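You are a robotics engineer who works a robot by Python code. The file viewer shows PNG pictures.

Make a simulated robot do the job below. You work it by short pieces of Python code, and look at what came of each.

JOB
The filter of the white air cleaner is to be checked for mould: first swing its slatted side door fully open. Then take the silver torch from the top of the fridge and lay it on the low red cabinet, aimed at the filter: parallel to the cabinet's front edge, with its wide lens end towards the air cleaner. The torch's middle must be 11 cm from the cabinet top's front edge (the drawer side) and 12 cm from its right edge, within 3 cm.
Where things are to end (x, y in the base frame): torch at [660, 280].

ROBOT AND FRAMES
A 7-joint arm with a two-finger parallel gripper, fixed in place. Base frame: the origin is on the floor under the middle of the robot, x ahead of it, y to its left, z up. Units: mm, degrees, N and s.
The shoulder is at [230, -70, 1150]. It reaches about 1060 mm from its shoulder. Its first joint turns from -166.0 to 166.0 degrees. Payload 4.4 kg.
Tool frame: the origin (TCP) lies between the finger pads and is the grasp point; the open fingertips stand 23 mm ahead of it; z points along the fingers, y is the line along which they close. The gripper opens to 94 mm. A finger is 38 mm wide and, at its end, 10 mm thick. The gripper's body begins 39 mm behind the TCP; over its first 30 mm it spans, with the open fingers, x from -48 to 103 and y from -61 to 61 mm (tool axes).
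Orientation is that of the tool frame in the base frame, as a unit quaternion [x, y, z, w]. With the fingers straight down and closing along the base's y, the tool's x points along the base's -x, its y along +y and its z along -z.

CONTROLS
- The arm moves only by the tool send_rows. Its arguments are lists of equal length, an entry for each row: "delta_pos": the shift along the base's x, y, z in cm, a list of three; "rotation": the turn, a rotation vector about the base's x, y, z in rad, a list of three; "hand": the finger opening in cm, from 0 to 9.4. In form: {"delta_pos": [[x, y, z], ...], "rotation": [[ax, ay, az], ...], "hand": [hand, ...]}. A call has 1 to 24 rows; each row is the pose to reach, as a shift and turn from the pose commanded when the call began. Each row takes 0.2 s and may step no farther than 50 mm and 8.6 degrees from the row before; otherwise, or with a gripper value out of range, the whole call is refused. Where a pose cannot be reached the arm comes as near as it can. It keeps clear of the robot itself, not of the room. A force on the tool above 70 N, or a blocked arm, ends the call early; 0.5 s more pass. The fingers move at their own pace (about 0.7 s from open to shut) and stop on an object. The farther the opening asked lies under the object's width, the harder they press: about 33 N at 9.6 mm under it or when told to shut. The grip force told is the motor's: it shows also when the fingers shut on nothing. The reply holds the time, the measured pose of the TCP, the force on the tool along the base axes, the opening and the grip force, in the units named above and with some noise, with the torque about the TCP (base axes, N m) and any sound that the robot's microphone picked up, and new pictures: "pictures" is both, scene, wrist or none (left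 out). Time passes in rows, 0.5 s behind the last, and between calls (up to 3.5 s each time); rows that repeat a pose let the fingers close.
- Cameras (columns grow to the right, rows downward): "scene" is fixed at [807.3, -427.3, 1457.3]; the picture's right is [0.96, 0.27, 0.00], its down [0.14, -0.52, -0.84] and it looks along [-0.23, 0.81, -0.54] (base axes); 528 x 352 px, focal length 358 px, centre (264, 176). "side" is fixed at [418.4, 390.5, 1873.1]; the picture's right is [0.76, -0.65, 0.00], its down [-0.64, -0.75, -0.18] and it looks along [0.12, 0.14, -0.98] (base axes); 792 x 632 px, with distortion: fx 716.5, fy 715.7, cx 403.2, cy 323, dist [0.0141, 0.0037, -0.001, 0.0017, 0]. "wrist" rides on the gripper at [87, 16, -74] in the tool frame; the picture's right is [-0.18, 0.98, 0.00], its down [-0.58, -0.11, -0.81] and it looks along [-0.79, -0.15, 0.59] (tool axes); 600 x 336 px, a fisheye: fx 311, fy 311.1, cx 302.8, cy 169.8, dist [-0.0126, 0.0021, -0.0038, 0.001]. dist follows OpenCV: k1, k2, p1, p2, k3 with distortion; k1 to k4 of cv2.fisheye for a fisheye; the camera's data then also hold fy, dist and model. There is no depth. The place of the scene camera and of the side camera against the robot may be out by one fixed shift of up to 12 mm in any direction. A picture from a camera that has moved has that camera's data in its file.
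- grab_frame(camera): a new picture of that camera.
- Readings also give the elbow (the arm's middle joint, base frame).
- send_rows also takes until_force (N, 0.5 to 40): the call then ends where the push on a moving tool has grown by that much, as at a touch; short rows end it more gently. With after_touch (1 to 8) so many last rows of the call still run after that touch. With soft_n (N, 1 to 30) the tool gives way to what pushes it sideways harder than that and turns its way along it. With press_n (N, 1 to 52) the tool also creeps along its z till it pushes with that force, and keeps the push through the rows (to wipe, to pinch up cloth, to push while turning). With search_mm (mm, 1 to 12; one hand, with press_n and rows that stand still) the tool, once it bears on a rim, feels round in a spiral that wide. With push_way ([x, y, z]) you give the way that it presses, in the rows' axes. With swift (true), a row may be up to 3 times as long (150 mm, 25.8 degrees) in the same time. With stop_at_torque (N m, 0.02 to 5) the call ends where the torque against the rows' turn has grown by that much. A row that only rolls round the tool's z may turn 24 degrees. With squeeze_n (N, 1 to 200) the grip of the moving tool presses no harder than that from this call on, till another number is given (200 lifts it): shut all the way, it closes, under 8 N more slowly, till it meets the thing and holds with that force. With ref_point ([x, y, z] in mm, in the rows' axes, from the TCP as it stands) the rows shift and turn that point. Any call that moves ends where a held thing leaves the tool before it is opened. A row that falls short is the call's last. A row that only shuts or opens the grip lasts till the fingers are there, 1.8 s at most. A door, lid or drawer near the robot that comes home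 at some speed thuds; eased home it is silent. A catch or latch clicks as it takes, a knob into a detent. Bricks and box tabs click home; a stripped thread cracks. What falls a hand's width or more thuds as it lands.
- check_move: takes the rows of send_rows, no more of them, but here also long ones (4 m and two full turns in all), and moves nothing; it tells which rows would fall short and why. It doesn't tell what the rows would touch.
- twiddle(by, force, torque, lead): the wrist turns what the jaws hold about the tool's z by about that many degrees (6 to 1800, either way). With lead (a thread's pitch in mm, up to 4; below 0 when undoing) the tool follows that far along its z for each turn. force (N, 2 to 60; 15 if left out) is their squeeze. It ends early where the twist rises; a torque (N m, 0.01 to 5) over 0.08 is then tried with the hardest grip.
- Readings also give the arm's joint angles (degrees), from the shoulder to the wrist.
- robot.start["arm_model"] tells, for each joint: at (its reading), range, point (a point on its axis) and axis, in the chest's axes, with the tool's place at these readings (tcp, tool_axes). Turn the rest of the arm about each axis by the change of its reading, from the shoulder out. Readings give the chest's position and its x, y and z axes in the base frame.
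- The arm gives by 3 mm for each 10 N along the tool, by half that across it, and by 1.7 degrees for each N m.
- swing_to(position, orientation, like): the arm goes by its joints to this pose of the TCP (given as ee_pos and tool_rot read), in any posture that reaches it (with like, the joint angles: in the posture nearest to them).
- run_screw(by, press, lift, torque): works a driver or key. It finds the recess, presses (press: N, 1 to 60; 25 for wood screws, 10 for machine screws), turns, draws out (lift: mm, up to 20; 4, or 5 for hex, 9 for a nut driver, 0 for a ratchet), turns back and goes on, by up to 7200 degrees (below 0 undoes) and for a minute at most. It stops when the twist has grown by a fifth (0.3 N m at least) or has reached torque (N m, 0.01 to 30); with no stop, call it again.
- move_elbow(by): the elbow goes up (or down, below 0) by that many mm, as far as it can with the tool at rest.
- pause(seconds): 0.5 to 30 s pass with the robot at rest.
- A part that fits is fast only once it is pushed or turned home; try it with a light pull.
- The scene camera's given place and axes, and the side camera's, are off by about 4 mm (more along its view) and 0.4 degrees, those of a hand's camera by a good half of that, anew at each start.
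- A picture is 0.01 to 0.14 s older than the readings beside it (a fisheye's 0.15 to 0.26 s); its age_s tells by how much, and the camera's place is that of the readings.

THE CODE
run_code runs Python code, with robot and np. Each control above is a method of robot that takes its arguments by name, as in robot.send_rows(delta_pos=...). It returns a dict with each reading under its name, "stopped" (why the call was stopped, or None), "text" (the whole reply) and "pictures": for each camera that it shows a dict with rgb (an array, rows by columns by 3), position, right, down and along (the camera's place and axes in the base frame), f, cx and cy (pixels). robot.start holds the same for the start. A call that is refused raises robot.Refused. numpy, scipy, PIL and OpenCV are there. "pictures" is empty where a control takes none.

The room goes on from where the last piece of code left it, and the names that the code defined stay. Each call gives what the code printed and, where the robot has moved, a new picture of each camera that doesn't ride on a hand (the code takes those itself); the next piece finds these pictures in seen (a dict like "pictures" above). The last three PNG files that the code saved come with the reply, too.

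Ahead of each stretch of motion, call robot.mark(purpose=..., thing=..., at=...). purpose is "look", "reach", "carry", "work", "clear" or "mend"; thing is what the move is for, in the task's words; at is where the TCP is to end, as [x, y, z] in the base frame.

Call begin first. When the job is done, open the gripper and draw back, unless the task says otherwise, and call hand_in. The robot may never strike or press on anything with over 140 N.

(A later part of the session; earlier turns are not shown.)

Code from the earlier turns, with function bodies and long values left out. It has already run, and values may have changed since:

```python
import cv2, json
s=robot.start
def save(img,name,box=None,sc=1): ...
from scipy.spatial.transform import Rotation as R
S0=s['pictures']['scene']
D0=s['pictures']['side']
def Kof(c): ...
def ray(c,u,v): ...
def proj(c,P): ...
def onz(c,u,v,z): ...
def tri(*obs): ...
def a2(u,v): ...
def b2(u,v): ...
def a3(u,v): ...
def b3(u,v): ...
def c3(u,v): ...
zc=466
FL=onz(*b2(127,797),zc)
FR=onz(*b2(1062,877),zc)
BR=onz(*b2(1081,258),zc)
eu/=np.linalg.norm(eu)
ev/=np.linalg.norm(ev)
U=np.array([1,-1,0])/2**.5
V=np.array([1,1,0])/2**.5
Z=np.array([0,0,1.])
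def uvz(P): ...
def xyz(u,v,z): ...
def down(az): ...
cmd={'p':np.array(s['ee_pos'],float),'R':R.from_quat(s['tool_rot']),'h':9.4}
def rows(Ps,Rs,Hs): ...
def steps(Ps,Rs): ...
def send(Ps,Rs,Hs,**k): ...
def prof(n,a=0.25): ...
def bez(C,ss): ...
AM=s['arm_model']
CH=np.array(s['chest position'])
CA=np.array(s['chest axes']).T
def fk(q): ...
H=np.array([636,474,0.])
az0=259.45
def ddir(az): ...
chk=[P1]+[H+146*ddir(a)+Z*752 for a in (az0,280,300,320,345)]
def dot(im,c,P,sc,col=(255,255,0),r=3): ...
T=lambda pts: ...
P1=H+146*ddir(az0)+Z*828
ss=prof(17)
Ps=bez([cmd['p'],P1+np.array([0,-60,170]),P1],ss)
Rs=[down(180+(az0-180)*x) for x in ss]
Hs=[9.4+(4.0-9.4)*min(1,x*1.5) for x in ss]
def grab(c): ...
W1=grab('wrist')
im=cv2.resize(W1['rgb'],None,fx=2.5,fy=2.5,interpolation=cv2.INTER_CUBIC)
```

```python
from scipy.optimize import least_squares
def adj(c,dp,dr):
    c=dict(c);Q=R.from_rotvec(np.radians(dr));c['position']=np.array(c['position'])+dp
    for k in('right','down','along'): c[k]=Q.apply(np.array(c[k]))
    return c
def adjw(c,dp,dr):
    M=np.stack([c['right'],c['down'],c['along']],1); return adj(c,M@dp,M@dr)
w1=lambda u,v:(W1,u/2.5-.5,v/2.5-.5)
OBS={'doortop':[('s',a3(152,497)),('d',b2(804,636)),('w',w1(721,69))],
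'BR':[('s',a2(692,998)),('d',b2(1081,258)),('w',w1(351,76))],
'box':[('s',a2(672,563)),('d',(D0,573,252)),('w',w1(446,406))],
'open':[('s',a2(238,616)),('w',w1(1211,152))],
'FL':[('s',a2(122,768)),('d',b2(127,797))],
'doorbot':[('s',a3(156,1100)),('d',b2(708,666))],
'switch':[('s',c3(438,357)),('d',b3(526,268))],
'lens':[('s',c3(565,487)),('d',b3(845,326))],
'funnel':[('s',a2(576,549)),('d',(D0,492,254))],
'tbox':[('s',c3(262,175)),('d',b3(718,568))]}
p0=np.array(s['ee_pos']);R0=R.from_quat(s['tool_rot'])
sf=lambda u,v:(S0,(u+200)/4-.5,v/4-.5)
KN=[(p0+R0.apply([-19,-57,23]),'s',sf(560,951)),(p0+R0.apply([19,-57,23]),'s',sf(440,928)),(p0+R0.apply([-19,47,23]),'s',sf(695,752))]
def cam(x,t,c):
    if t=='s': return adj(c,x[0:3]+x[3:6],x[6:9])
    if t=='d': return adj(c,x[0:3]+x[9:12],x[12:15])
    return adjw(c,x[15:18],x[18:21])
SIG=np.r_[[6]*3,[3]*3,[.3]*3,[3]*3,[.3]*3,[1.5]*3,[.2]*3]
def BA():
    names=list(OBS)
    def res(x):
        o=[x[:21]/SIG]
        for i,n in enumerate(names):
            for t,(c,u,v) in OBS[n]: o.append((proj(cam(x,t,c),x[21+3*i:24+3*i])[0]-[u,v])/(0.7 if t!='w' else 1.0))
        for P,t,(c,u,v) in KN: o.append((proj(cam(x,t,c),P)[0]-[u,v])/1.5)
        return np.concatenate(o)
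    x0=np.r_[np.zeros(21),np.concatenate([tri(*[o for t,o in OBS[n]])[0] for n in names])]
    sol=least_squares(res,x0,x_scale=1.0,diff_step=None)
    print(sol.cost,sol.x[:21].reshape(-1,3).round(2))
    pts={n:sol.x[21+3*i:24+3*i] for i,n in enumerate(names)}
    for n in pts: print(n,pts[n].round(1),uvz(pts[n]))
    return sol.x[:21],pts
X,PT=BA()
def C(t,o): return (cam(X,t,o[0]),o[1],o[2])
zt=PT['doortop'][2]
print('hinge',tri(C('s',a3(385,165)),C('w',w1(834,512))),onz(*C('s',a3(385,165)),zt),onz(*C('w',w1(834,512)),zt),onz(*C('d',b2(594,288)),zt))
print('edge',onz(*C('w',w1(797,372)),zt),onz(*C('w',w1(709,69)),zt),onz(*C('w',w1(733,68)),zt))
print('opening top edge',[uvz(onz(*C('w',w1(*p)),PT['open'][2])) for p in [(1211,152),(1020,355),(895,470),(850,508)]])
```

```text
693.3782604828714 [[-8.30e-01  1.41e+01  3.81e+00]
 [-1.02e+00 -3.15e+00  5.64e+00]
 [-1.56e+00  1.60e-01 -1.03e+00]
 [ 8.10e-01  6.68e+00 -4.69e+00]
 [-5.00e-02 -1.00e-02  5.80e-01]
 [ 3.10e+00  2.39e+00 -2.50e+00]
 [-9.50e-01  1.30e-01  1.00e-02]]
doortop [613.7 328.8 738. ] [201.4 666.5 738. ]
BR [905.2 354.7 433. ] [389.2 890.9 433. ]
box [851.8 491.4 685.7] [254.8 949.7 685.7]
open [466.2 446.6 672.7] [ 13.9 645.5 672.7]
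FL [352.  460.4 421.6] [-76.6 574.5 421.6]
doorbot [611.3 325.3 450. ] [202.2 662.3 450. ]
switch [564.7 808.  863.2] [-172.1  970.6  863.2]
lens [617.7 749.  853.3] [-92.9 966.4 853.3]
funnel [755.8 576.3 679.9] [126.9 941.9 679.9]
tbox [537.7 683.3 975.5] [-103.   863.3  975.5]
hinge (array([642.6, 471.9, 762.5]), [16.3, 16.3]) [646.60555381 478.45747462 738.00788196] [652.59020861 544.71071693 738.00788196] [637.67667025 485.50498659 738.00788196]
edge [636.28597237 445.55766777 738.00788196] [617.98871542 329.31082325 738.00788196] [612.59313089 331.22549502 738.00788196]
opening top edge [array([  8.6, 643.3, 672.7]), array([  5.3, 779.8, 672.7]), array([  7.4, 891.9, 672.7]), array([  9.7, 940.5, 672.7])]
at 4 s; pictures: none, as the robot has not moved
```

```python
OBS['box']=[('s',(S0,1030/3-.5,722/3-.5)),('d',(D0,1114/2-.5,548/2-.5)),('w',w1(446,406))]
op=OBS.pop('open')
X,PT=BA()
for n in OBS: print(n,[(t,(proj(cam(X,t,c),PT[n])[0]-[u,v]).round(1)) for t,(c,u,v) in OBS[n]])
zt=PT['doortop'][2]
print('hinge',tri(C('s',a3(385,165)),C('w',w1(834,512))),onz(*C('s',a3(385,165)),zt),onz(*C('w',w1(834,512)),zt),onz(*C('d',b2(594,288)),zt))
print('edge',onz(*C('w',w1(797,372)),zt),onz(*C('w',w1(709,69)),zt),onz(*C('w',w1(733,68)),zt))
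print('opening top edge',[uvz(onz(*C('w',w1(*p)),zt+2)) for p in [(1211,152),(1020,355),(895,470),(850,508)]],uvz(onz(*C(*op[0]),zt+2)),uvz(onz(*C('s',a3(405,152)),zt+2)))
print('hinge bottom',onz(*C('w',w1(808,122)),PT['doorbot'][2]),onz(*C('s',a3(378,725)),PT['doorbot'][2]))
```

```text
3.6020132982943736 [[ 1.13  3.12  3.88]
 [ 0.63  0.6   1.52]
 [ 0.08 -0.   -0.19]
 [-0.35  0.18 -0.55]
 [ 0.04 -0.21  0.03]
 [ 0.35  0.04 -0.22]
 [ 0.02  0.06  0.07]]
doortop [609.7 312.1 765.6] [210.4 651.8 765.6]
BR [891.  339.9 474.3] [389.7 870.4 474.3]
box [825.5 460.6 679.2] [258.  909.4 679.2]
FL [360.7 444.2 477.2] [-59.  569.2 477.2]
doorbot [610.6 311.9 505.7] [211.2 652.3 505.7]
switch [565.1 772.4 914.5] [-146.6  945.8  914.5]
lens [615.8 716.4 903. ] [-71.2 942.  903. ]
funnel [748.7 551.  733.3] [139.8 919.  733.3]
tbox [ 538.6  655.  1016.5] [ -82.3  844.  1016.5]
doortop [('s', array([ 0.1, -0.1])), ('d', array([-0.1,  0.1])), ('w', array([-0.1, -0. ]))]
BR [('s', array([ 0.3, -0.5])), ('d', array([ 0.3, -0.1])), ('w', array([ 0.4, -0.8]))]
box [('s', array([-0.1,  0.8])), ('d', array([-0.1,  0.1])), ('w', array([0. , 0.7]))]
FL [('s', array([-0.4,  0. ])), ('d', array([ 0.1, -0.2]))]
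doorbot [('s', array([-0.1,  0. ])), ('d', array([ 0. , -0.1]))]
switch [('s', array([ 0.1, -0. ])), ('d', array([-0.,  0.]))]
lens [('s', array([-0.1,  0. ])), ('d', array([ 0., -0.]))]
funnel [('s', array([ 0.2, -0.1])), ('d', array([-0.1,  0.1]))]
tbox [('s', array([ 0.2, -0. ])), ('d', array([-0. ,  0.1]))]
hinge (array([639.9, 484.5, 763.1]), [0.1, 0.1]) [640.54010402 481.07305468 765.6131293 ] [638.77956009 480.61588172 765.6131293 ] [638.65126304 466.29704963 765.6131293 ]
edge [626.20006919 403.53667531 765.6131293 ] [611.79828576 311.23797479 765.6131293 ] [607.43306902 312.7964575  765.6131293 ]
opening top edge [array([106.4, 617.2, 767.6]), array([105.8, 694.6, 767.6]), array([108. , 757.1, 767.6]), array([109.7, 783.9, 767.6])] [115.  617.3 767.6] [112.3 800.9 767.6]
hinge bottom [636.01508037 483.78211159 505.7290264 ] [645.37734044 491.39292304 505.7290264 ]
at 4 s; pictures: none, as the robot has not moved
```

```python
H=np.array([640,482,0.]);az0=259.9;RD=150
P2=H+RD*ddir(az0)+Z*757
robot.mark(purpose='reach',thing='slatted side door of the air cleaner',at=P2.round().tolist())
ss=prof(6,0.4)
Ps=bez([cmd['p'],P2+Z*45,P2],ss)
r=send(Ps,[down(az0)]*6,[3.6,3.0,2.4,1.4,1.4,1.4])
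assert not r['stopped'] and np.linalg.norm(r['contact_force'])<4
robot.mark(purpose='work',thing='slatted side door of the air cleaner',at=(H+RD*ddir(335)+Z*757).round().tolist())
A=[az0+(302-az0)*x for x in prof(10,0.3)]
r=send([H+RD*ddir(a)+Z*757 for a in A],[down(a) for a in A],[1.4]*10)
W2=grab('wrist');save(W2['rgb'],'a.png',None,2)
```

```text
clock: 6.1
ee_pos: [615.2, 335.0, 757.8]
tool_rot: [-0.642, 0.767, -0.001, -0.001]
contact_force: [0.3, -0.3, 0.1]
moment: [0.03, -0.02, -0.01]
grip_width: 14.1
gripper_force: 0.1
joint angles: [-40.6, 62.3, 7.4, 106.3, -29.6, 13.4, -6.9]
elbow: [552.9, 214.0, 1330.1]
joints allow a turn about the tool's z of: [270.0, -200.0]
chest position: [232.1, 0.8, 1149.6]
chest axes: [[1.0, 0.0, -0.0014], [0.0, 1.0, -0.0006], [0.0014, 0.0006, 1.0]]
clock: 8.6
ee_pos: [717.7, 355.0, 758.0]
tool_rot: [0.874, -0.486, 0.001, 0.0]
contact_force: [-0.2, -0.5, 0.2]
moment: [0.01, -0.01, -0.05]
grip_width: 14.1
gripper_force: 0.1
joint angles: [-25.9, 68.9, 21.8, 90.6, -45.1, 29.6, -46.7]
elbow: [626.4, 139.3, 1278.5]
joints allow a turn about the tool's z of: [300.0, -140.0]
chest position: [232.2, 0.6, 1149.6]
chest axes: [[1.0, -0.0001, -0.0015], [0.0001, 1.0, -0.0005], [0.0015, 0.0005, 1.0]]
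at 9 s; pictures: scene, side, a.png
```

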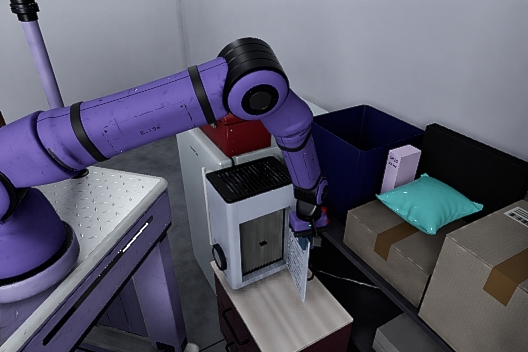

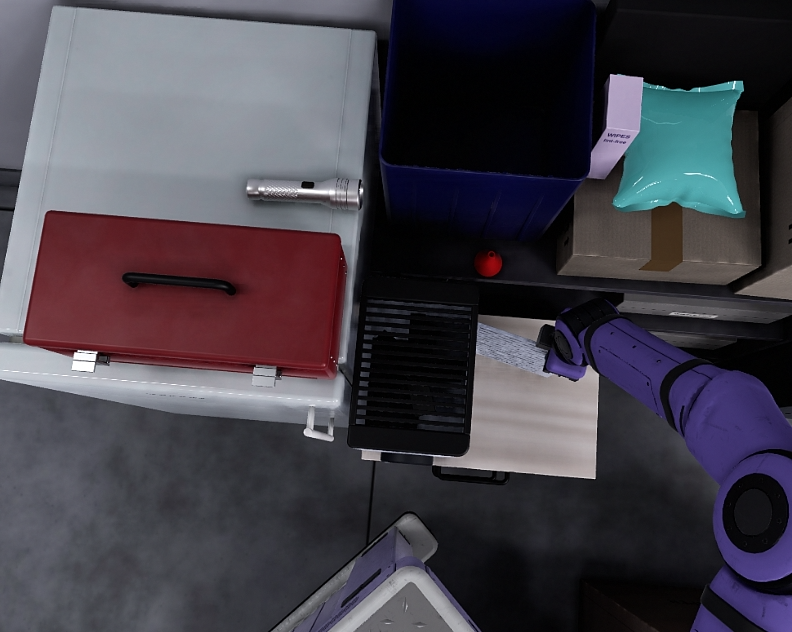

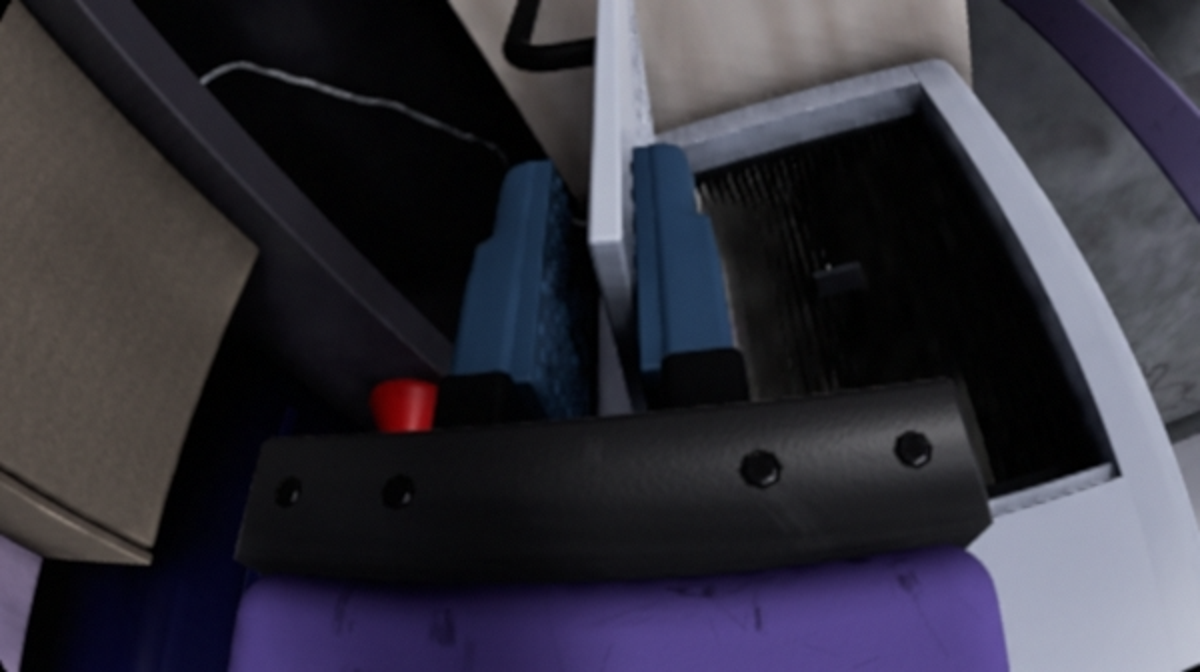

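```python
def azof(p): return np.degrees(np.arctan2(p[1]-H[1],p[0]-H[0]))%360
A=[302+1.25*(i+1) for i in range(24)]
zz=[757+15*min(1,(i+1)/22) for i in range(24)]
r=send([H+RD*ddir(a)+Z*z for a,z in zip(A,zz)],[down(a) for a in A],[1.4]*24,until_force=2.5)
print(r['stopped'],azof(r['ee_pos'])-225)
W3=grab('wrist');save(W3['rgb'],'a.png',None,2)
```

```text
clock: 14.1
ee_pos: [768.1, 410.3, 772.8]
tool_rot: [0.968, -0.252, -0.003, 0.005]
contact_force: [-0.9, -2.3, 0.8]
moment: [-0.03, 0.01, -0.05]
grip_width: 14.5
gripper_force: 1.1
joint angles: [-23.3, 75.4, 32.2, 75.2, -48.4, 43.8, -79.2]
elbow: [644.3, 132.3, 1232.5]
joints allow a turn about the tool's z of: [320.0, -100.0]
chest position: [232.2, 0.6, 1149.6]
chest axes: [[1.0, 0.0, -0.0015], [0.0, 1.0, -0.0004], [0.0015, 0.0004, 1.0]]
stopped in row 24: the force on the tool changed by as much as was asked; the commanded pose now lies on the row's line, as far along as the tool got
stopped in row 24: the force on the tool changed by as much as was asked; the commanded pose now lies on the row's line, as far along as the tool got 105.7634329413873
at 14 s; pictures: scene, side, a.png
```

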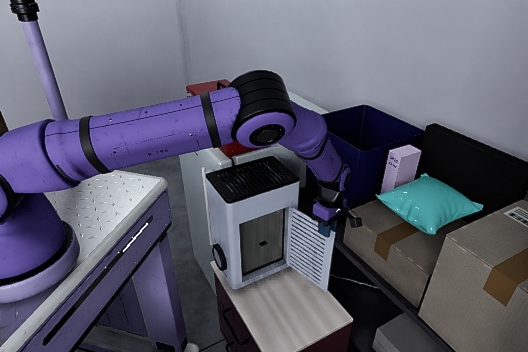

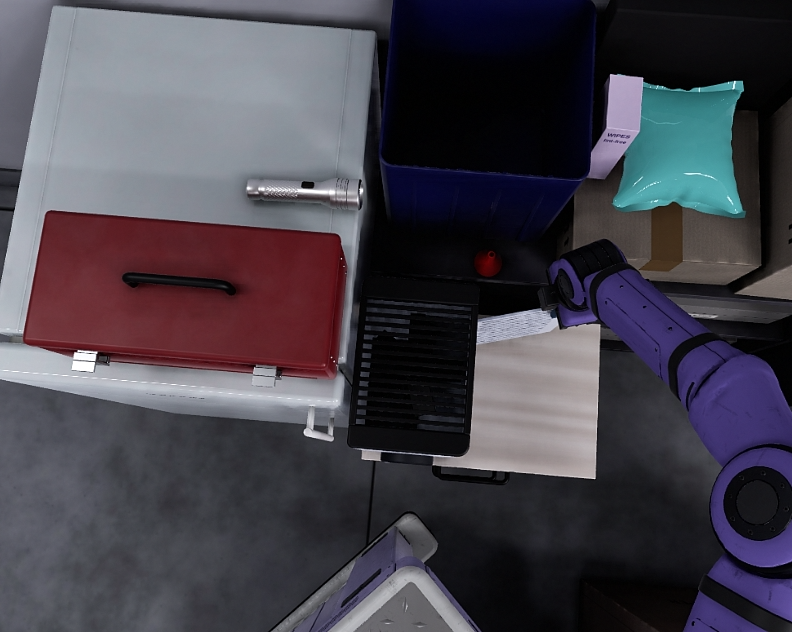

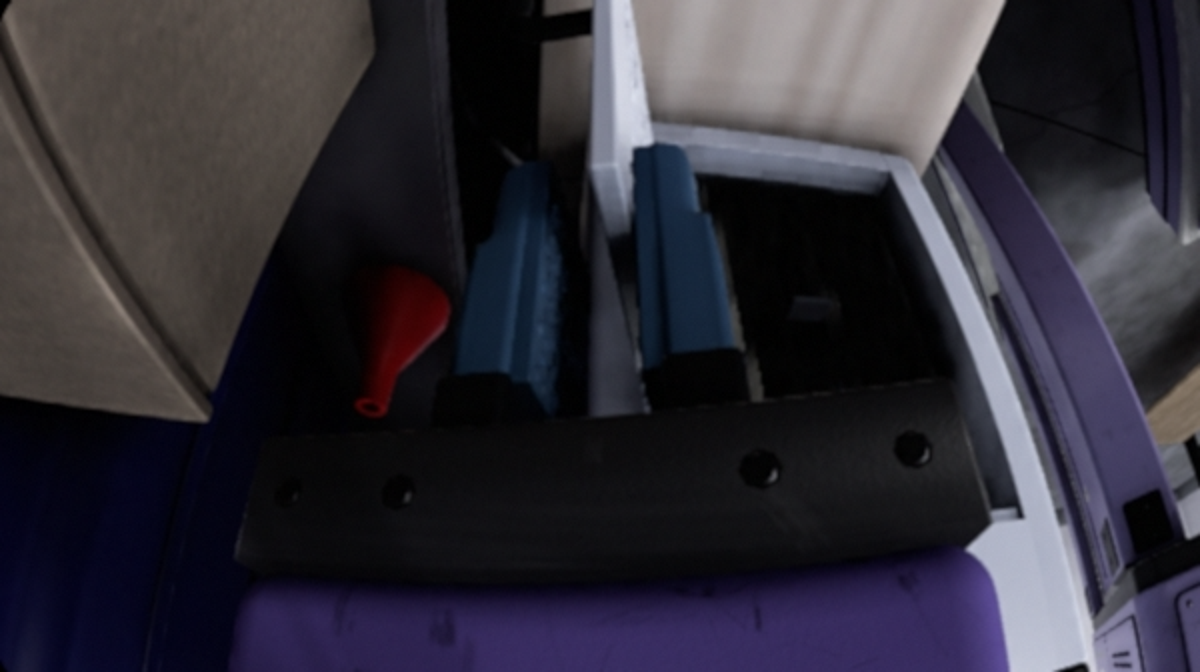

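```python
a_now=azof(cmd['p']);pn=cmd['p'].copy();Rn=cmd['R']
def arc(da): 
    Q=R.from_rotvec(Z*np.radians(da)); return H+Q.apply(pn-H),Q*Rn
L=[arc(0.5*(i+1)) for i in range(8)]
r=send([l[0] for l in L],[l[1] for l in L],[1.4]*8,until_force=3.5)
print(r['stopped'],azof(r['ee_pos'])-225)
S3=grab('scene');D3=grab('side')
save(S3['rgb'],'a.png',(190,140,390,320),5)
save(np.abs(D3['rgb'].astype(int)-D0['rgb']).clip(0,60)*4,'b.png',(320,230,640,500),3)
```

```text
clock: 15.2
ee_pos: [768.1, 410.1, 773.1]
tool_rot: [0.969, -0.247, -0.002, 0.001]
contact_force: [-1.2, -1.9, 1.1]
moment: [-0.02, -0.01, -0.06]
grip_width: 14.5
gripper_force: 0.8
joint angles: [-23.1, 75.3, 32.3, 75.5, -48.7, 43.2, -79.6]
elbow: [644.9, 132.6, 1234.6]
joints allow a turn about the tool's z of: [320.0, -100.0]
chest position: [232.2, 0.6, 1149.6]
chest axes: [[1.0, 0.0, -0.0015], [0.0, 1.0, -0.0004], [0.0015, 0.0004, 1.0]]
stopped in row 3: the force on the tool changed by as much as was asked; the commanded pose now lies on the row's line, as far along as the tool got
stopped in row 3: the force on the tool changed by as much as was asked; the commanded pose now lies on the row's line, as far along as the tool got 105.69536300993894
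at 15 s; pictures: scene, side, a.png, b.png
```

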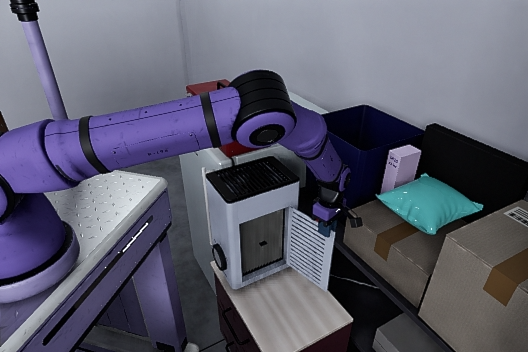

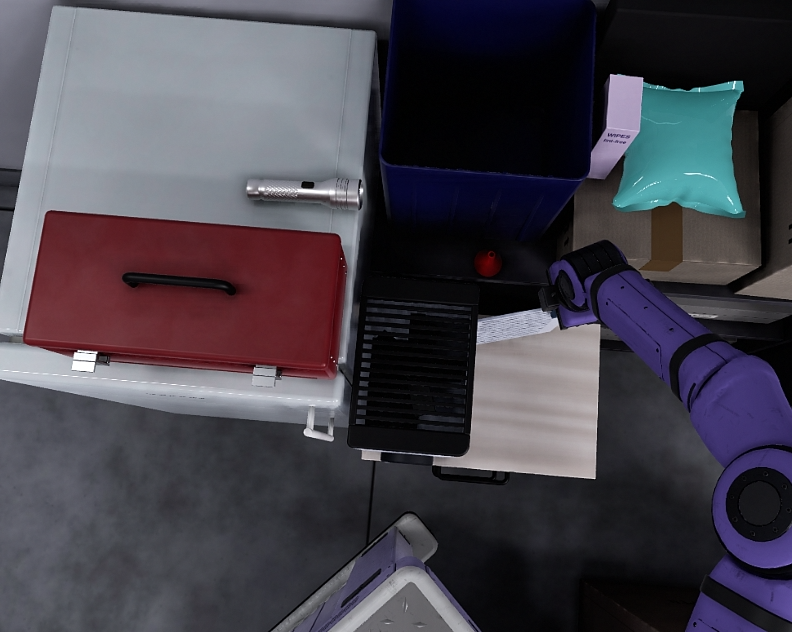

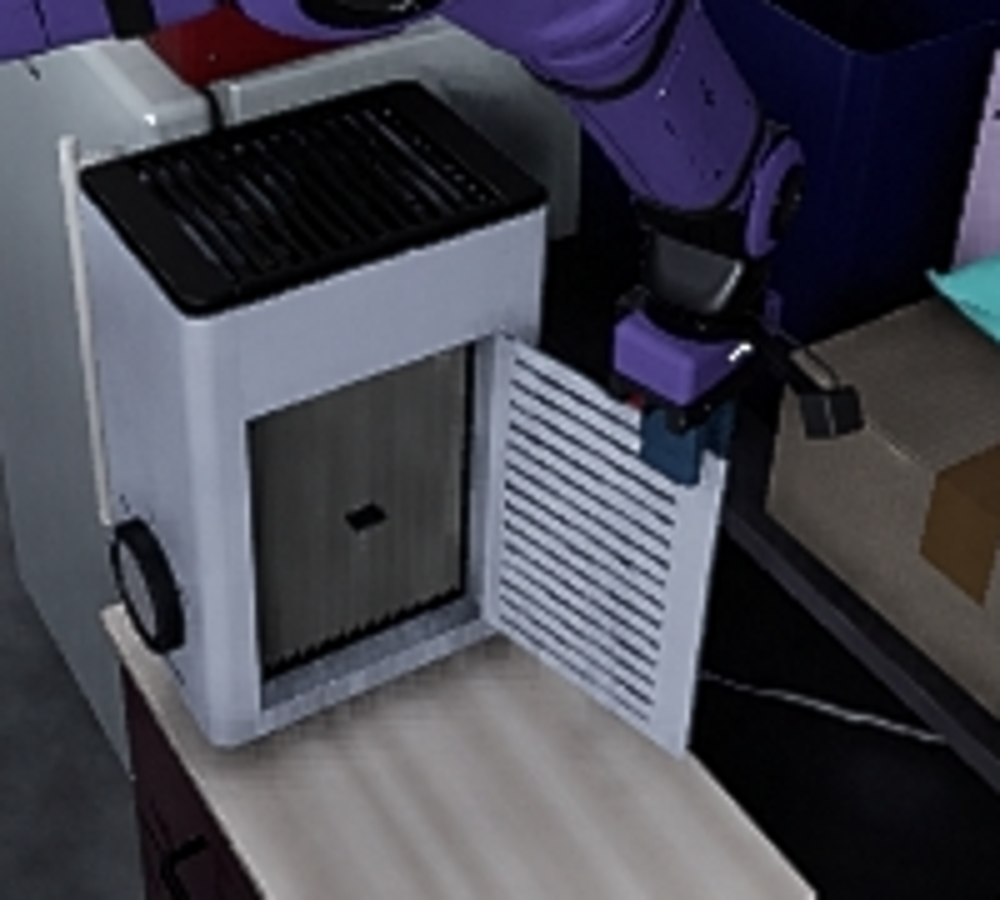

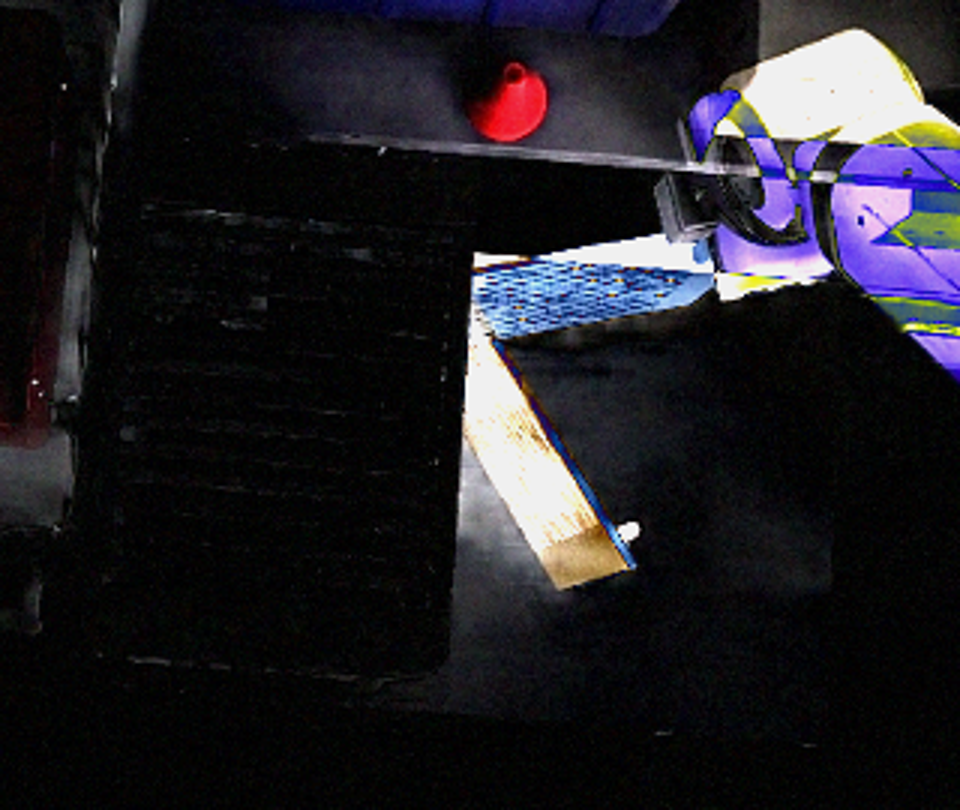

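```python
tail=onz(*C('d',b3(163,296)),895);lens=onz(*C('d',b3(843,328)),902)
print(uvz(tail),uvz(lens),np.linalg.norm(tail-lens))
print('fridge top by toolbox corner',[uvz((lambda o,d:o+d*(655-o[1])/d[1])(*ray(*C('s',c3(250,612)))))], uvz(tri(C('d',(D0,52,6)),C('s',a2(420,76)))[0]))
ta=(lens-tail)*[1,1,0];ta/=np.linalg.norm(ta);tb=np.cross(Z,ta);taz=np.degrees(np.arctan2(ta[1],ta[0]));print(taz)
def graspR(taz,al=15,be=10):
    a=ddir(taz);b=np.cross(Z,a)
    return R.from_rotvec(a*np.radians(be))*R.from_rotvec(b*np.radians(al))*down(taz+180)
RG=graspR(taz);zg=RG.apply([0,0,1]);print(uvz(zg*100))
mid=(tail+lens)/2
PG=mid-zg*13
BOX={'cleaner':([-55,575,470],[112,838,853]),'bin':([-40,955,680],[242,1300,983]),'toolbox':([-480,665,880],[-68,846,1020]),'fridge':([-600,610,0],[-62,1210,880]),'carton':([255,907,680],[600,1200,803]),'wipes':([250,965,680],[320,1080,975]),'cab':([-60,567,0],[390,871,475])}
def toolpts(h):
    P=[]
    for x in(-19,19):
        for sg in(-1,1):
            P+=[[x,sg*h*5,23],[x,sg*(h*5+10),23],[x,sg*(h*5+14),5],[x,sg*(h*5+14),-39]]
    P+=[[x,y,z] for x in(-26,0,26) for y in(-58,-30,0,30,58) for z in(-39,-65,-90)]
    P+=[[x,y,z] for x in(-48,) for y in(-18,18) for z in(-55,-90)]
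    P+=[[x,y,z] for x in(70,105) for y in(-2,34) for z in(-58,-100)]
    P+=[[45*np.cos(a),45*np.sin(a),z] for a in np.arange(0,6.28,.52) for z in(-105,-140,-177,-215)]
    return np.array(P,float)
def clear(Ps,Rs,Hs,extra=None):
    out={}
    for i,(p,q,h) in enumerate(zip(Ps,Rs,Hs)):
        tp=toolpts(h) if extra is None else extra
        w=uvz(p+q.apply(tp))
        for n,(lo,hi) in BOX.items():
            d=np.maximum(np.array(lo)-w,w-np.array(hi)); dd=(np.linalg.norm(d.clip(0),axis=1)+np.minimum(d.max(1),0)).min()
            if n not in out or dd<out[n][0]: out[n]=(round(float(dd),1),i)
    return out
print('grasp',uvz(PG),clear([PG],[RG],[5.4]))
# stretch 1: lift off the door
pc=cmd['p'].copy();nrm=np.cross(Z,ddir(330.7))
PA=[pc-nrm*2.5+Z*3,pc-nrm*4+Z*16,pc-nrm*4+Z*40,pc+xyz(-3,-5,72),pc+xyz(-9,-6,105),pc+xyz(-17,-6,135),pc+xyz(-25,-6,158),pc+xyz(-30,-6,170)]
RA=[down(a) for a in(331,331,331,326,318,310,302,297)];HA=[1.4]*8
print(steps(PA,RA),clear(PA,RA,HA))
PH=PG-zg*75
ss=prof(24,0.17)
PB=bez([PA[-1],PA[-1]+xyz(-70,0,130),PH-zg*120,PH],prof(24,0.3))
tilt=(RG*down(taz+180).inv()).as_rotvec()
RB=[R.from_rotvec(tilt*x)*down(297+(taz+180-297)*x) for x in ss];HB=[min(5.6,1.4+0.7*(i+1)) for i in range(24)]
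print(clear(PB,RB,HB))
sv=dict(cmd);cmd.update(p=PA[-1],R=RA[-1]);print(steps(PB,RB));cmd.update(sv)
print(uvz(np.array(PB)))
print(robot.check_move(**rows(PA[1::2]+PB[1::2]+[PG],RA[1::2]+RB[1::2]+[RG],[5]*17))['text'])
```

```text
[-236.2  939.1  895. ] [-71.7 941.8 902. ] 164.67899153786368
fridge top by toolbox corner [array([-84.2, 842.1, 881.4])] [-573.3 1212.2  879.6]
-44.046151150788795
[-26.2  16.3 -95.1]
grasp [-150.6  938.3  910.9] {'cleaner': (105.5, 0), 'bin': (42.6, 0), 'toolbox': (18.9, 0), 'fridge': (-2.3, 0), 'carton': (373.8, 0), 'wipes': (328.6, 0), 'cab': (411.7, 0)}
(np.float64(33.55592347112503), np.float64(8.000000000000014)) {'cleaner': (90.7, 0), 'bin': (64.7, 7), 'toolbox': (239.9, 7), 'fridge': (261.8, 6), 'carton': (18.1, 0), 'wipes': (71.4, 0), 'cab': (278.1, 0)}
{'cleaner': (109.5, 1), 'bin': (55.0, 23), 'toolbox': (12.1, 21), 'fridge': (68.9, 23), 'carton': (137.0, 0), 'wipes': (82.2, 0), 'cab': (447.3, 0)}
(np.float64(23.20741382444823), np.float64(7.641754890385891))
[[ 221.9  827.1  945.4]
 [ 218.1  827.2  951.8]
 [ 211.3  827.7  961.8]
 [ 201.3  828.8  974.3]
 [ 187.8  830.8  988. ]
 [ 171.4  833.7 1001.7]
 [ 152.7  837.6 1014.3]
 [ 132.8  842.1 1025.3]
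 [ 112.1  847.2 1034.5]
 [  90.8  852.7 1042. ]
 [  69.1  858.5 1047.9]
 [  47.2  864.7 1052.2]
 [  25.1  871.2 1054.8]
 [   2.9  877.9 1055.7]
 [ -19.3  884.8 1054.7]
 [ -41.2  891.8 1051.6]
 [ -62.5  899.  1046.1]
 [ -82.6  906.  1037.8]
 [-100.1  912.5 1026.9]
 [-113.6  917.8 1014.4]
 [-122.7  921.8 1001.9]
 [-127.8  924.3  991.4]
 [-130.3  925.6  984.5]
 [-131.   926.1  982.2]]
would fall short: row 15, 16, 17 (row 15: joint 7 at its end (1 is at the shoulder); short by 5.0 mm and 56.0 degrees; another posture of the arm reaches the last pose)
at 15 s; pictures: scene, side
```

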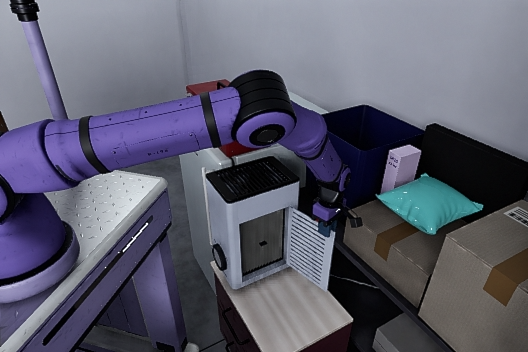

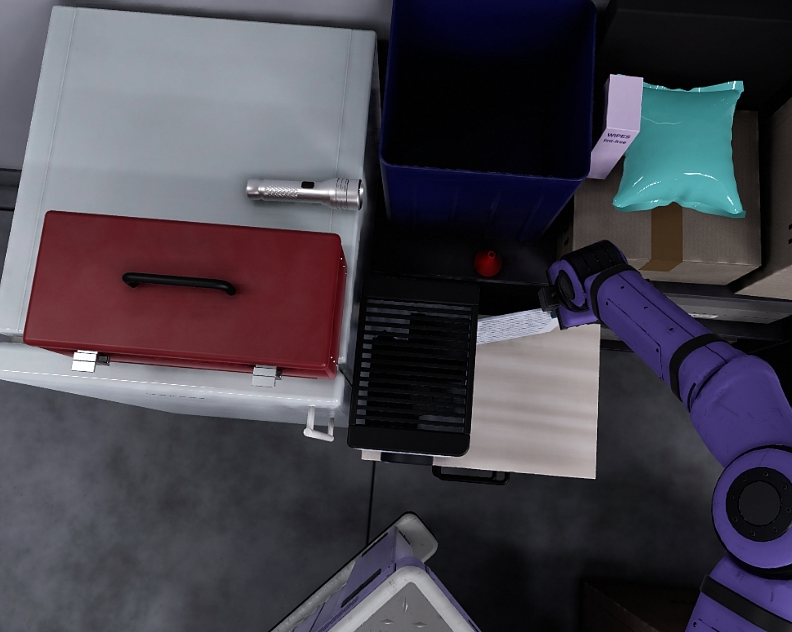

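```python
def unwrap(d):
    out=[];prev=np.zeros(3)
    for v in d['rotation']:
        v=np.array(v);n=np.linalg.norm(v)
        if n>1e-6:
            alt=v*(1-2*np.pi/n)
            if np.linalg.norm(alt-prev)<np.linalg.norm(v-prev): v=alt
        out.append(v.tolist());prev=v
    d['rotation']=out;return d
AL,BE=13,8
RG=graspR(taz,AL,BE);zg=RG.apply([0,0,1])
mid[2]=899.5
PG=mid-zg*14
PH=PG+xyz(15,0,66)
PB=bez([PA[-1],PA[-1]+xyz(-70,10,130),PH+xyz(30,5,110),PH],prof(24,0.3))
tilt=(RG*down(taz+180).inv()).as_rotvec()
RB=[R.from_rotvec(tilt*x)*down(297+(taz+180-297)*x) for x in ss];HB=[min(5.0,1.4+0.6*(i+1)) for i in range(24)]
print(clear(PB,RB,HB));print(clear([PH+(PG-PH)*x for x in np.linspace(0,1,6)],[RG]*6,[5]*6))
print(robot.check_move(**unwrap(rows(PA[1::2]+PB[1::2]+[PG],RA[1::2]+RB[1::2]+[RG],[5]*17)))['text'])
```

```text
{'cleaner': (109.8, 1), 'bin': (45.4, 17), 'toolbox': (27.3, 21), 'fridge': (67.7, 23), 'carton': (137.2, 0), 'wipes': (82.0, 0), 'cab': (447.3, 0)}
{'cleaner': (110.3, 5), 'bin': (45.4, 2), 'toolbox': (22.1, 4), 'fridge': (1.7, 5), 'carton': (377.4, 5), 'wipes': (329.8, 1), 'cab': (415.5, 5)}
every row is in reach
at 15 s; pictures: scene, side
```

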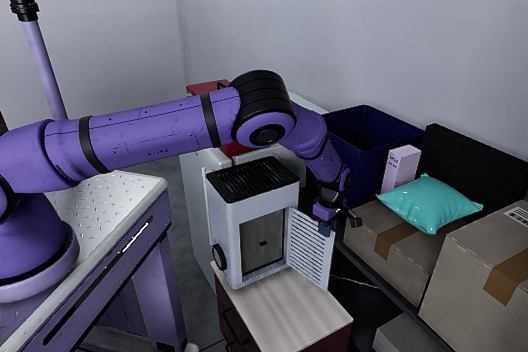

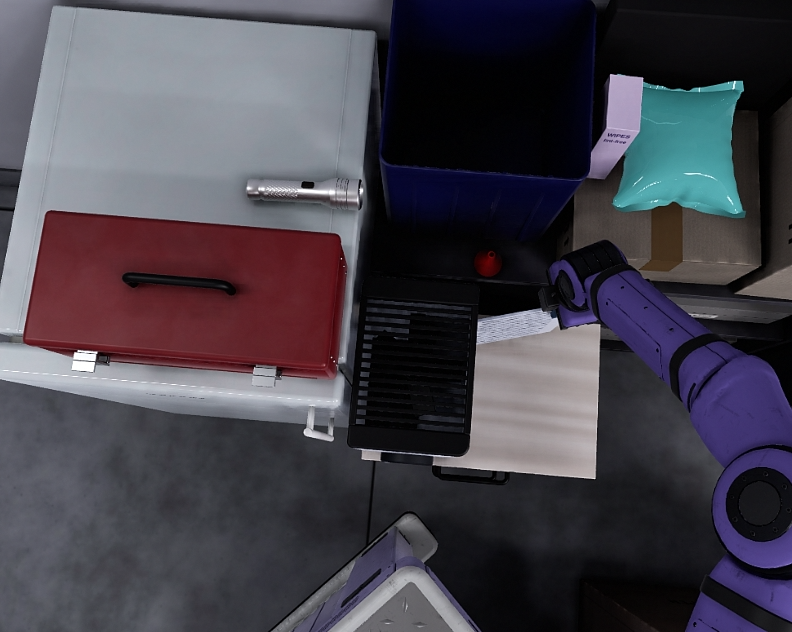

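```python
robot.mark(purpose='clear',thing='slatted side door of the air cleaner',at=PA[-1].round().tolist())
r=send(PA,RA,HA)
assert not r['stopped']
S4=grab('scene')
robot.mark(purpose='reach',thing='silver torch',at=PG.round().tolist())
r=send(PB,RB,HB)
print(cmd['p'],cmd['R'].as_quat())
W5=grab('wrist');S5=grab('scene');D5=grab('side')
im=cv2.resize(W5['rgb'],None,fx=2.5,fy=2.5,interpolation=cv2.INTER_CUBIC)
dot(im,cam(X,'w',W5),[tail,lens,mid,PT['switch'],PT['tbox']],2.5)
save(im,'a.png')
save(S5['rgb'],'b.png',(220,40,340,170),7)
save(D5['rgb'],'c.png',(220,100,420,280),5)
```

```text
clock: 17.3
ee_pos: [743.5, 426.1, 942.7]
tool_rot: [0.854, -0.521, 0.001, -0.003]
contact_force: [-0.5, 0.4, 0.0]
moment: [0.0, -0.02, 0.01]
grip_width: 14.1
gripper_force: 0.0
joint angles: [-25.6, 57.5, 30.3, 83.7, -35.1, 48.0, -49.3]
elbow: [594.8, 127.3, 1370.6]
joints allow a turn about the tool's z of: [280.0, -140.0]
chest position: [232.2, 0.6, 1149.6]
chest axes: [[1.0, -0.0001, -0.0015], [0.0001, 1.0, -0.0005], [0.0015, 0.0005, 1.0]]
clock: 22.7
ee_pos: [568.6, 761.1, 978.7]
tool_rot: [0.36, 0.923, 0.106, -0.081]
contact_force: [-0.2, -0.1, 0.0]
moment: [-0.01, 0.02, -0.02]
grip_width: 50.0
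gripper_force: 0.0
joint angles: [-64.5, 72.1, 4.5, 37.9, 6.5, 58.3, 105.2]
elbow: [424.9, 345.3, 1253.7]
joints allow a turn about the tool's z of: [70.0, -290.0]
chest position: [230.2, 1.2, 1149.1]
chest axes: [[1.0, 0.0, -0.0012], [0.0, 1.0, -0.0011], [0.0012, 0.0011, 1.0]]
[567.66421682 759.7051815  979.00842587] [ 0.36434153  0.92179121  0.1065964  -0.07869833]
at 23 s; pictures: scene, side, a.png, b.png, c.png
```

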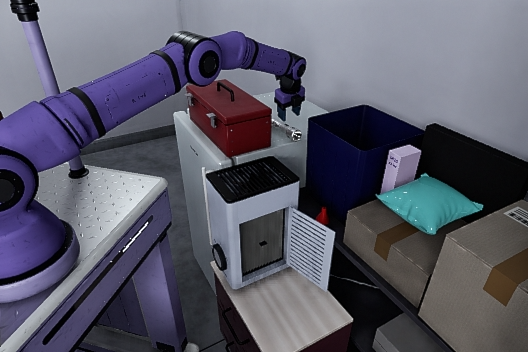

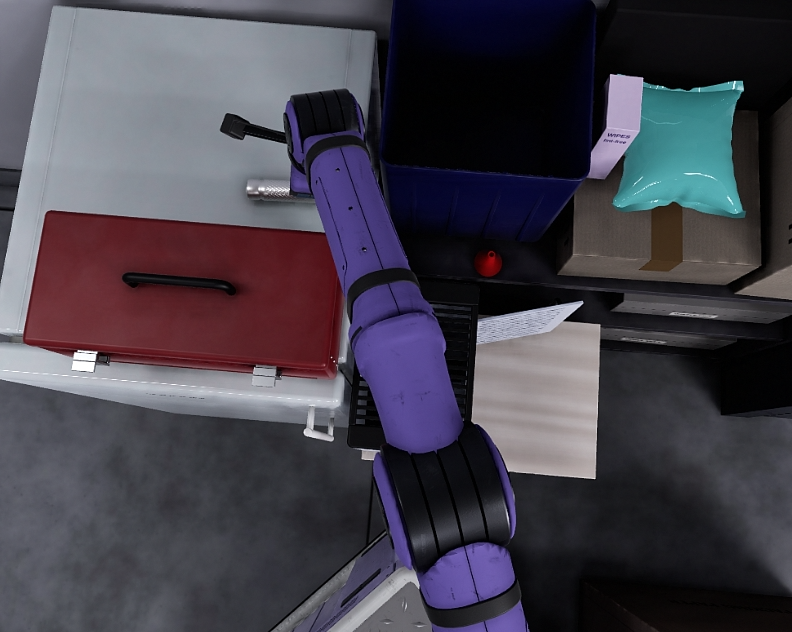

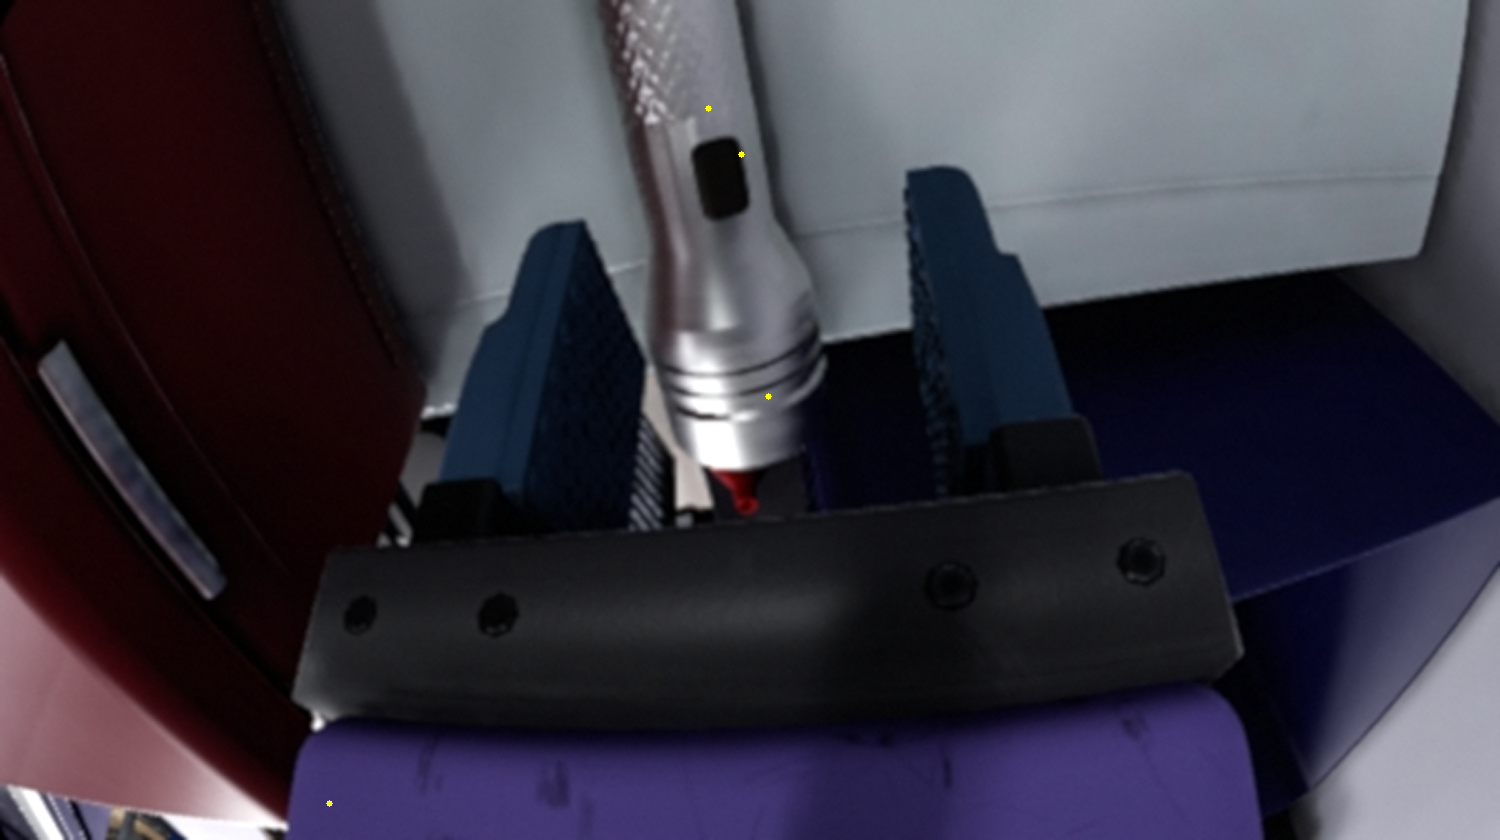

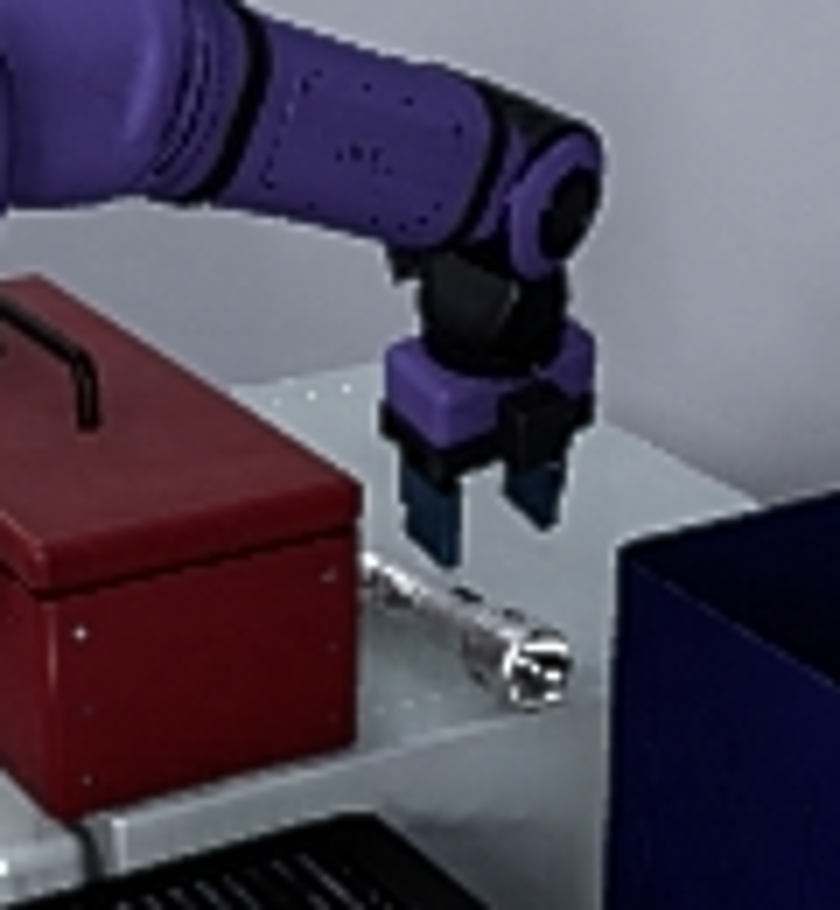

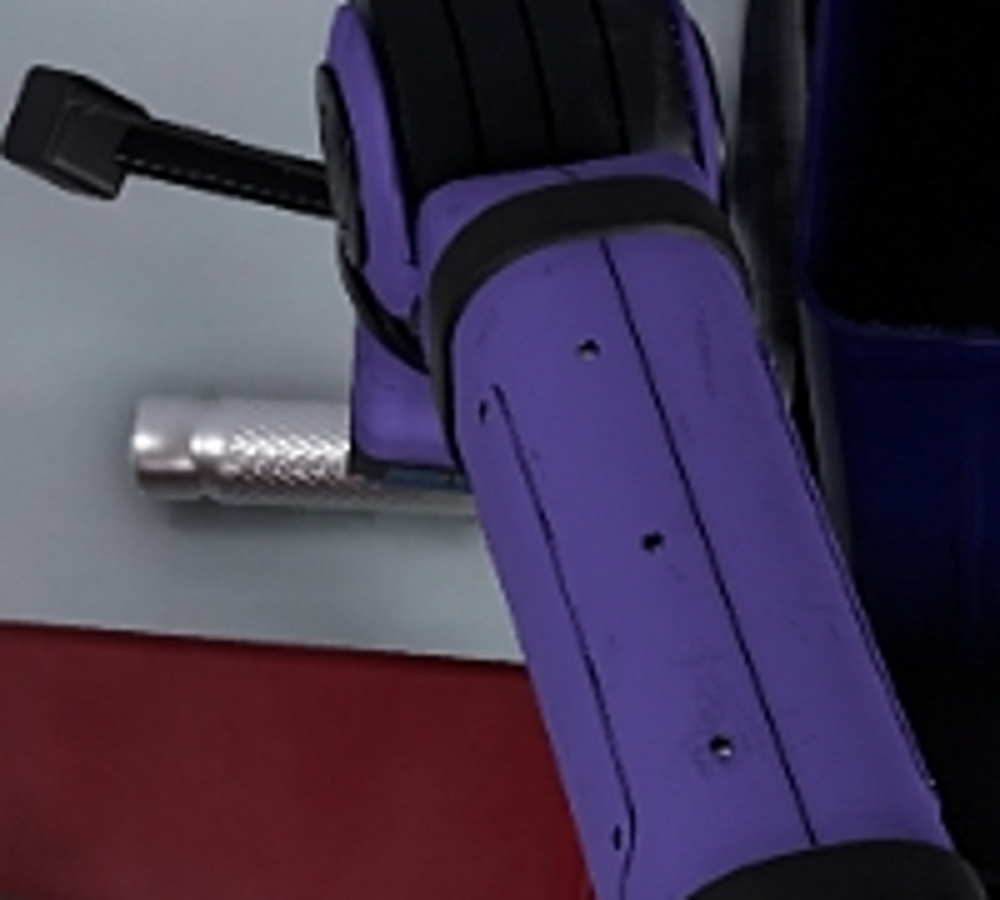

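```python
w5=lambda u,v:(W5,u/2.5-.5,v/2.5-.5)
OBS['switch'].append(('w',w5(720,178)))
OBS['funnel'].append(('w',w5(746,506)))
OBS['funnel'].append(('w',(W3,371/2-.5,406/2-.5)))
X,PT=BA()
for n in OBS: print(n,[(t,(proj(cam(X,t,c),PT[n])[0]-[u,v]).round(1)) for t,(c,u,v) in OBS[n]])
# cylinder fit from silhouettes
body=[C('w',w5(*p)) for p in[(600,10),(627,120),(645,200),(737,10),(758,120),(772,200)]]+[C('d',b3(*p)) for p in[(300,237),(294,364),(580,252),(574,379)]]
head=[C('w',w5(*p)) for p in[(648,340),(820,320)]]+[C('d',b3(*p)) for p in[(790,232),(782,420)]]
def rr(x):
    A=xyz(-230,x[0],x[1]);B=xyz(-70,x[2],x[3]);a=(B-A)/np.linalg.norm(B-A);o=[]
    for L,rad in((body,x[4]),(head,x[5])):
        for ob in L:
            p,d=ray(*ob);n=np.cross(a,d);n/=np.linalg.norm(n);o.append(abs((A-p)@n)-rad)
    o.append((x[3]-x[1]-8)/6)
    return o
so=least_squares(rr,[935,895,937,902,16,23]);print(so.x.round(1),so.fun.round(1))
print('fridge',uvz(tri(C('d',(D0,52,6)),C('s',a2(420,76)))[0]),uvz((lambda o,d:o+d*(PT['tbox'][1]-o[1])/d[1])(*ray(*C('s',c3(250,612))))),uvz(tri(C('d',(D0,375,32)),C('w',w5(1420,254)))[0]))
print(uvz(onz(*C('d',b3(163,296)),so.x[1])),uvz(onz(*C('d',b3(843,328)),so.x[3])),uvz(onz(*C('d',b3(608,316)),so.x[3]-3)))
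```

```text
6.337124149121705 [[ 1.64  3.51  1.85]
 [ 0.57  1.47  1.91]
 [ 0.12  0.11 -0.06]
 [-0.16 -0.6  -1.45]
 [-0.12 -0.14  0.17]
 [ 0.11 -0.33 -1.38]
 [-0.04 -0.01  0.13]]
doortop [608.7 309.4 769.4] [211.6 649.2 769.4]
BR [887.3 337.2 480. ] [389.  865.8 480. ]
box [822.5 457.1 682.5] [258.3 904.8 682.5]
FL [360.1 439.3 483.5] [-56.  565.3 483.5]
doorbot [608.7 308.6 511.2] [212.2 648.6 511.2]
switch [562.8 766.6 917.7] [-144.1  940.   917.7]
lens [613.3 711.5 905.4] [-69.5 936.8 905.4]
funnel [745.  547.3 735.1] [139.7 913.8 735.1]
tbox [ 536.9  650.7 1018.2] [ -80.5  839.7 1018.2]
doortop [('s', array([ 0.3, -0.3])), ('d', array([ 0.2, -0.1])), ('w', array([ 0.2, -0.2]))]
BR [('s', array([ 0.3, -0.7])), ('d', array([ 0.2, -0.2])), ('w', array([ 0.3, -1.1]))]
box [('s', array([-0. ,  0.9])), ('d', array([0. , 0.1])), ('w', array([0.3, 0.8]))]
FL [('s', array([-0.5,  0. ])), ('d', array([ 0.1, -0.2]))]
doorbot [('s', array([-0.2,  0. ])), ('d', array([ 0. , -0.1]))]
switch [('s', array([-0. , -0.1])), ('d', array([0.1, 0. ])), ('w', array([-0. , -0.1]))]
lens [('s', array([-0.1,  0. ])), ('d', array([ 0., -0.]))]
funnel [('s', array([-0.1,  0.2])), ('d', array([-0.6,  0.5])), ('w', array([-0. ,  0.8])), ('w', array([-0.7, -0.1]))]
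tbox [('s', array([ 0.2, -0. ])), ('d', array([-0. ,  0.1]))]
[935.7 893.4 936.2 904.   14.8  22.1] [-0.1 -0.4 -0.1 -0.2  0.1  0.1  0.1  0.3  0.1  0.1  0.4 -0.1 -0.  -0.3
  0.4]
fridge [-566.8 1202.4  883.9] [-82.5 837.7 883.9] [ -74.7 1203.1  886.9]
[-234.4  934.9  893.4] [-70.1 936.7 904. ] [-126.4  936.1  901. ]
at 23 s; pictures: none, as the robot has not moved
```

```python
taz=-44.7
RG=graspR(taz,AL,BE);zg=RG.apply([0,0,1])
mid=xyz(-152.3,936,899.5)
PG=mid-zg*15-V*1.0
print(uvz(PG))
robot.mark(purpose='reach',thing='silver torch',at=PG.round().tolist())
Ps=bez([cmd['p'],PG-zg*35,PG],prof(7,0.45))
r=send(Ps,[RG]*7,[5.0]*7)
assert not r['stopped'] and np.linalg.norm(r['contact_force'])<8
W6=grab('wrist')
r=send([PG]*3,[RG]*3,[1.8]*3)
rg=r
W7=grab('wrist');S7=grab('scene')
save(W6['rgb'],'a.png',None,2);save(W7['rgb'],'b.png',None,2.5);save(S7['rgb'],'c.png',(220,40,340,170),7)
```

```text
[-148.9  933.   914. ]
clock: 24.2
ee_pos: [555.9, 766.8, 916.3]
tool_rot: [0.364, 0.922, 0.104, -0.081]
contact_force: [-1.4, -2.2, 4.7]
moment: [-0.22, 0.15, -0.01]
grip_width: 50.4
gripper_force: 1.1
joint angles: [-65.6, 76.8, 4.3, 36.8, 6.8, 54.7, 105.8]
elbow: [420.2, 351.1, 1215.3]
joints allow a turn about the tool's z of: [70.0, -290.0]
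chest position: [230.1, 1.0, 1149.2]
chest axes: [[1.0, 0.0, -0.0011], [0.0, 1.0, -0.001], [0.0011, 0.001, 1.0]]
clock: 25.4
ee_pos: [558.0, 766.4, 914.4]
tool_rot: [0.364, 0.922, 0.107, -0.078]
contact_force: [-1.7, 1.7, 0.7]
mean force: [-0.9, -0.54, 2.15]
moment: [-0.03, 0.02, -0.02]
grip_width: 28.9
gripper_force: 32.9
joint angles: [-65.7, 77.1, 4.0, 36.4, 6.6, 54.8, 106.0]
elbow: [417.4, 353.9, 1211.4]
joints allow a turn about the tool's z of: [70.0, -290.0]
chest position: [230.1, 1.2, 1149.1]
chest axes: [[1.0, 0.0, -0.0011], [0.0, 1.0, -0.0011], [0.0011, 0.0011, 1.0]]
at 25 s; pictures: scene, side, a.png, b.png, c.png
```

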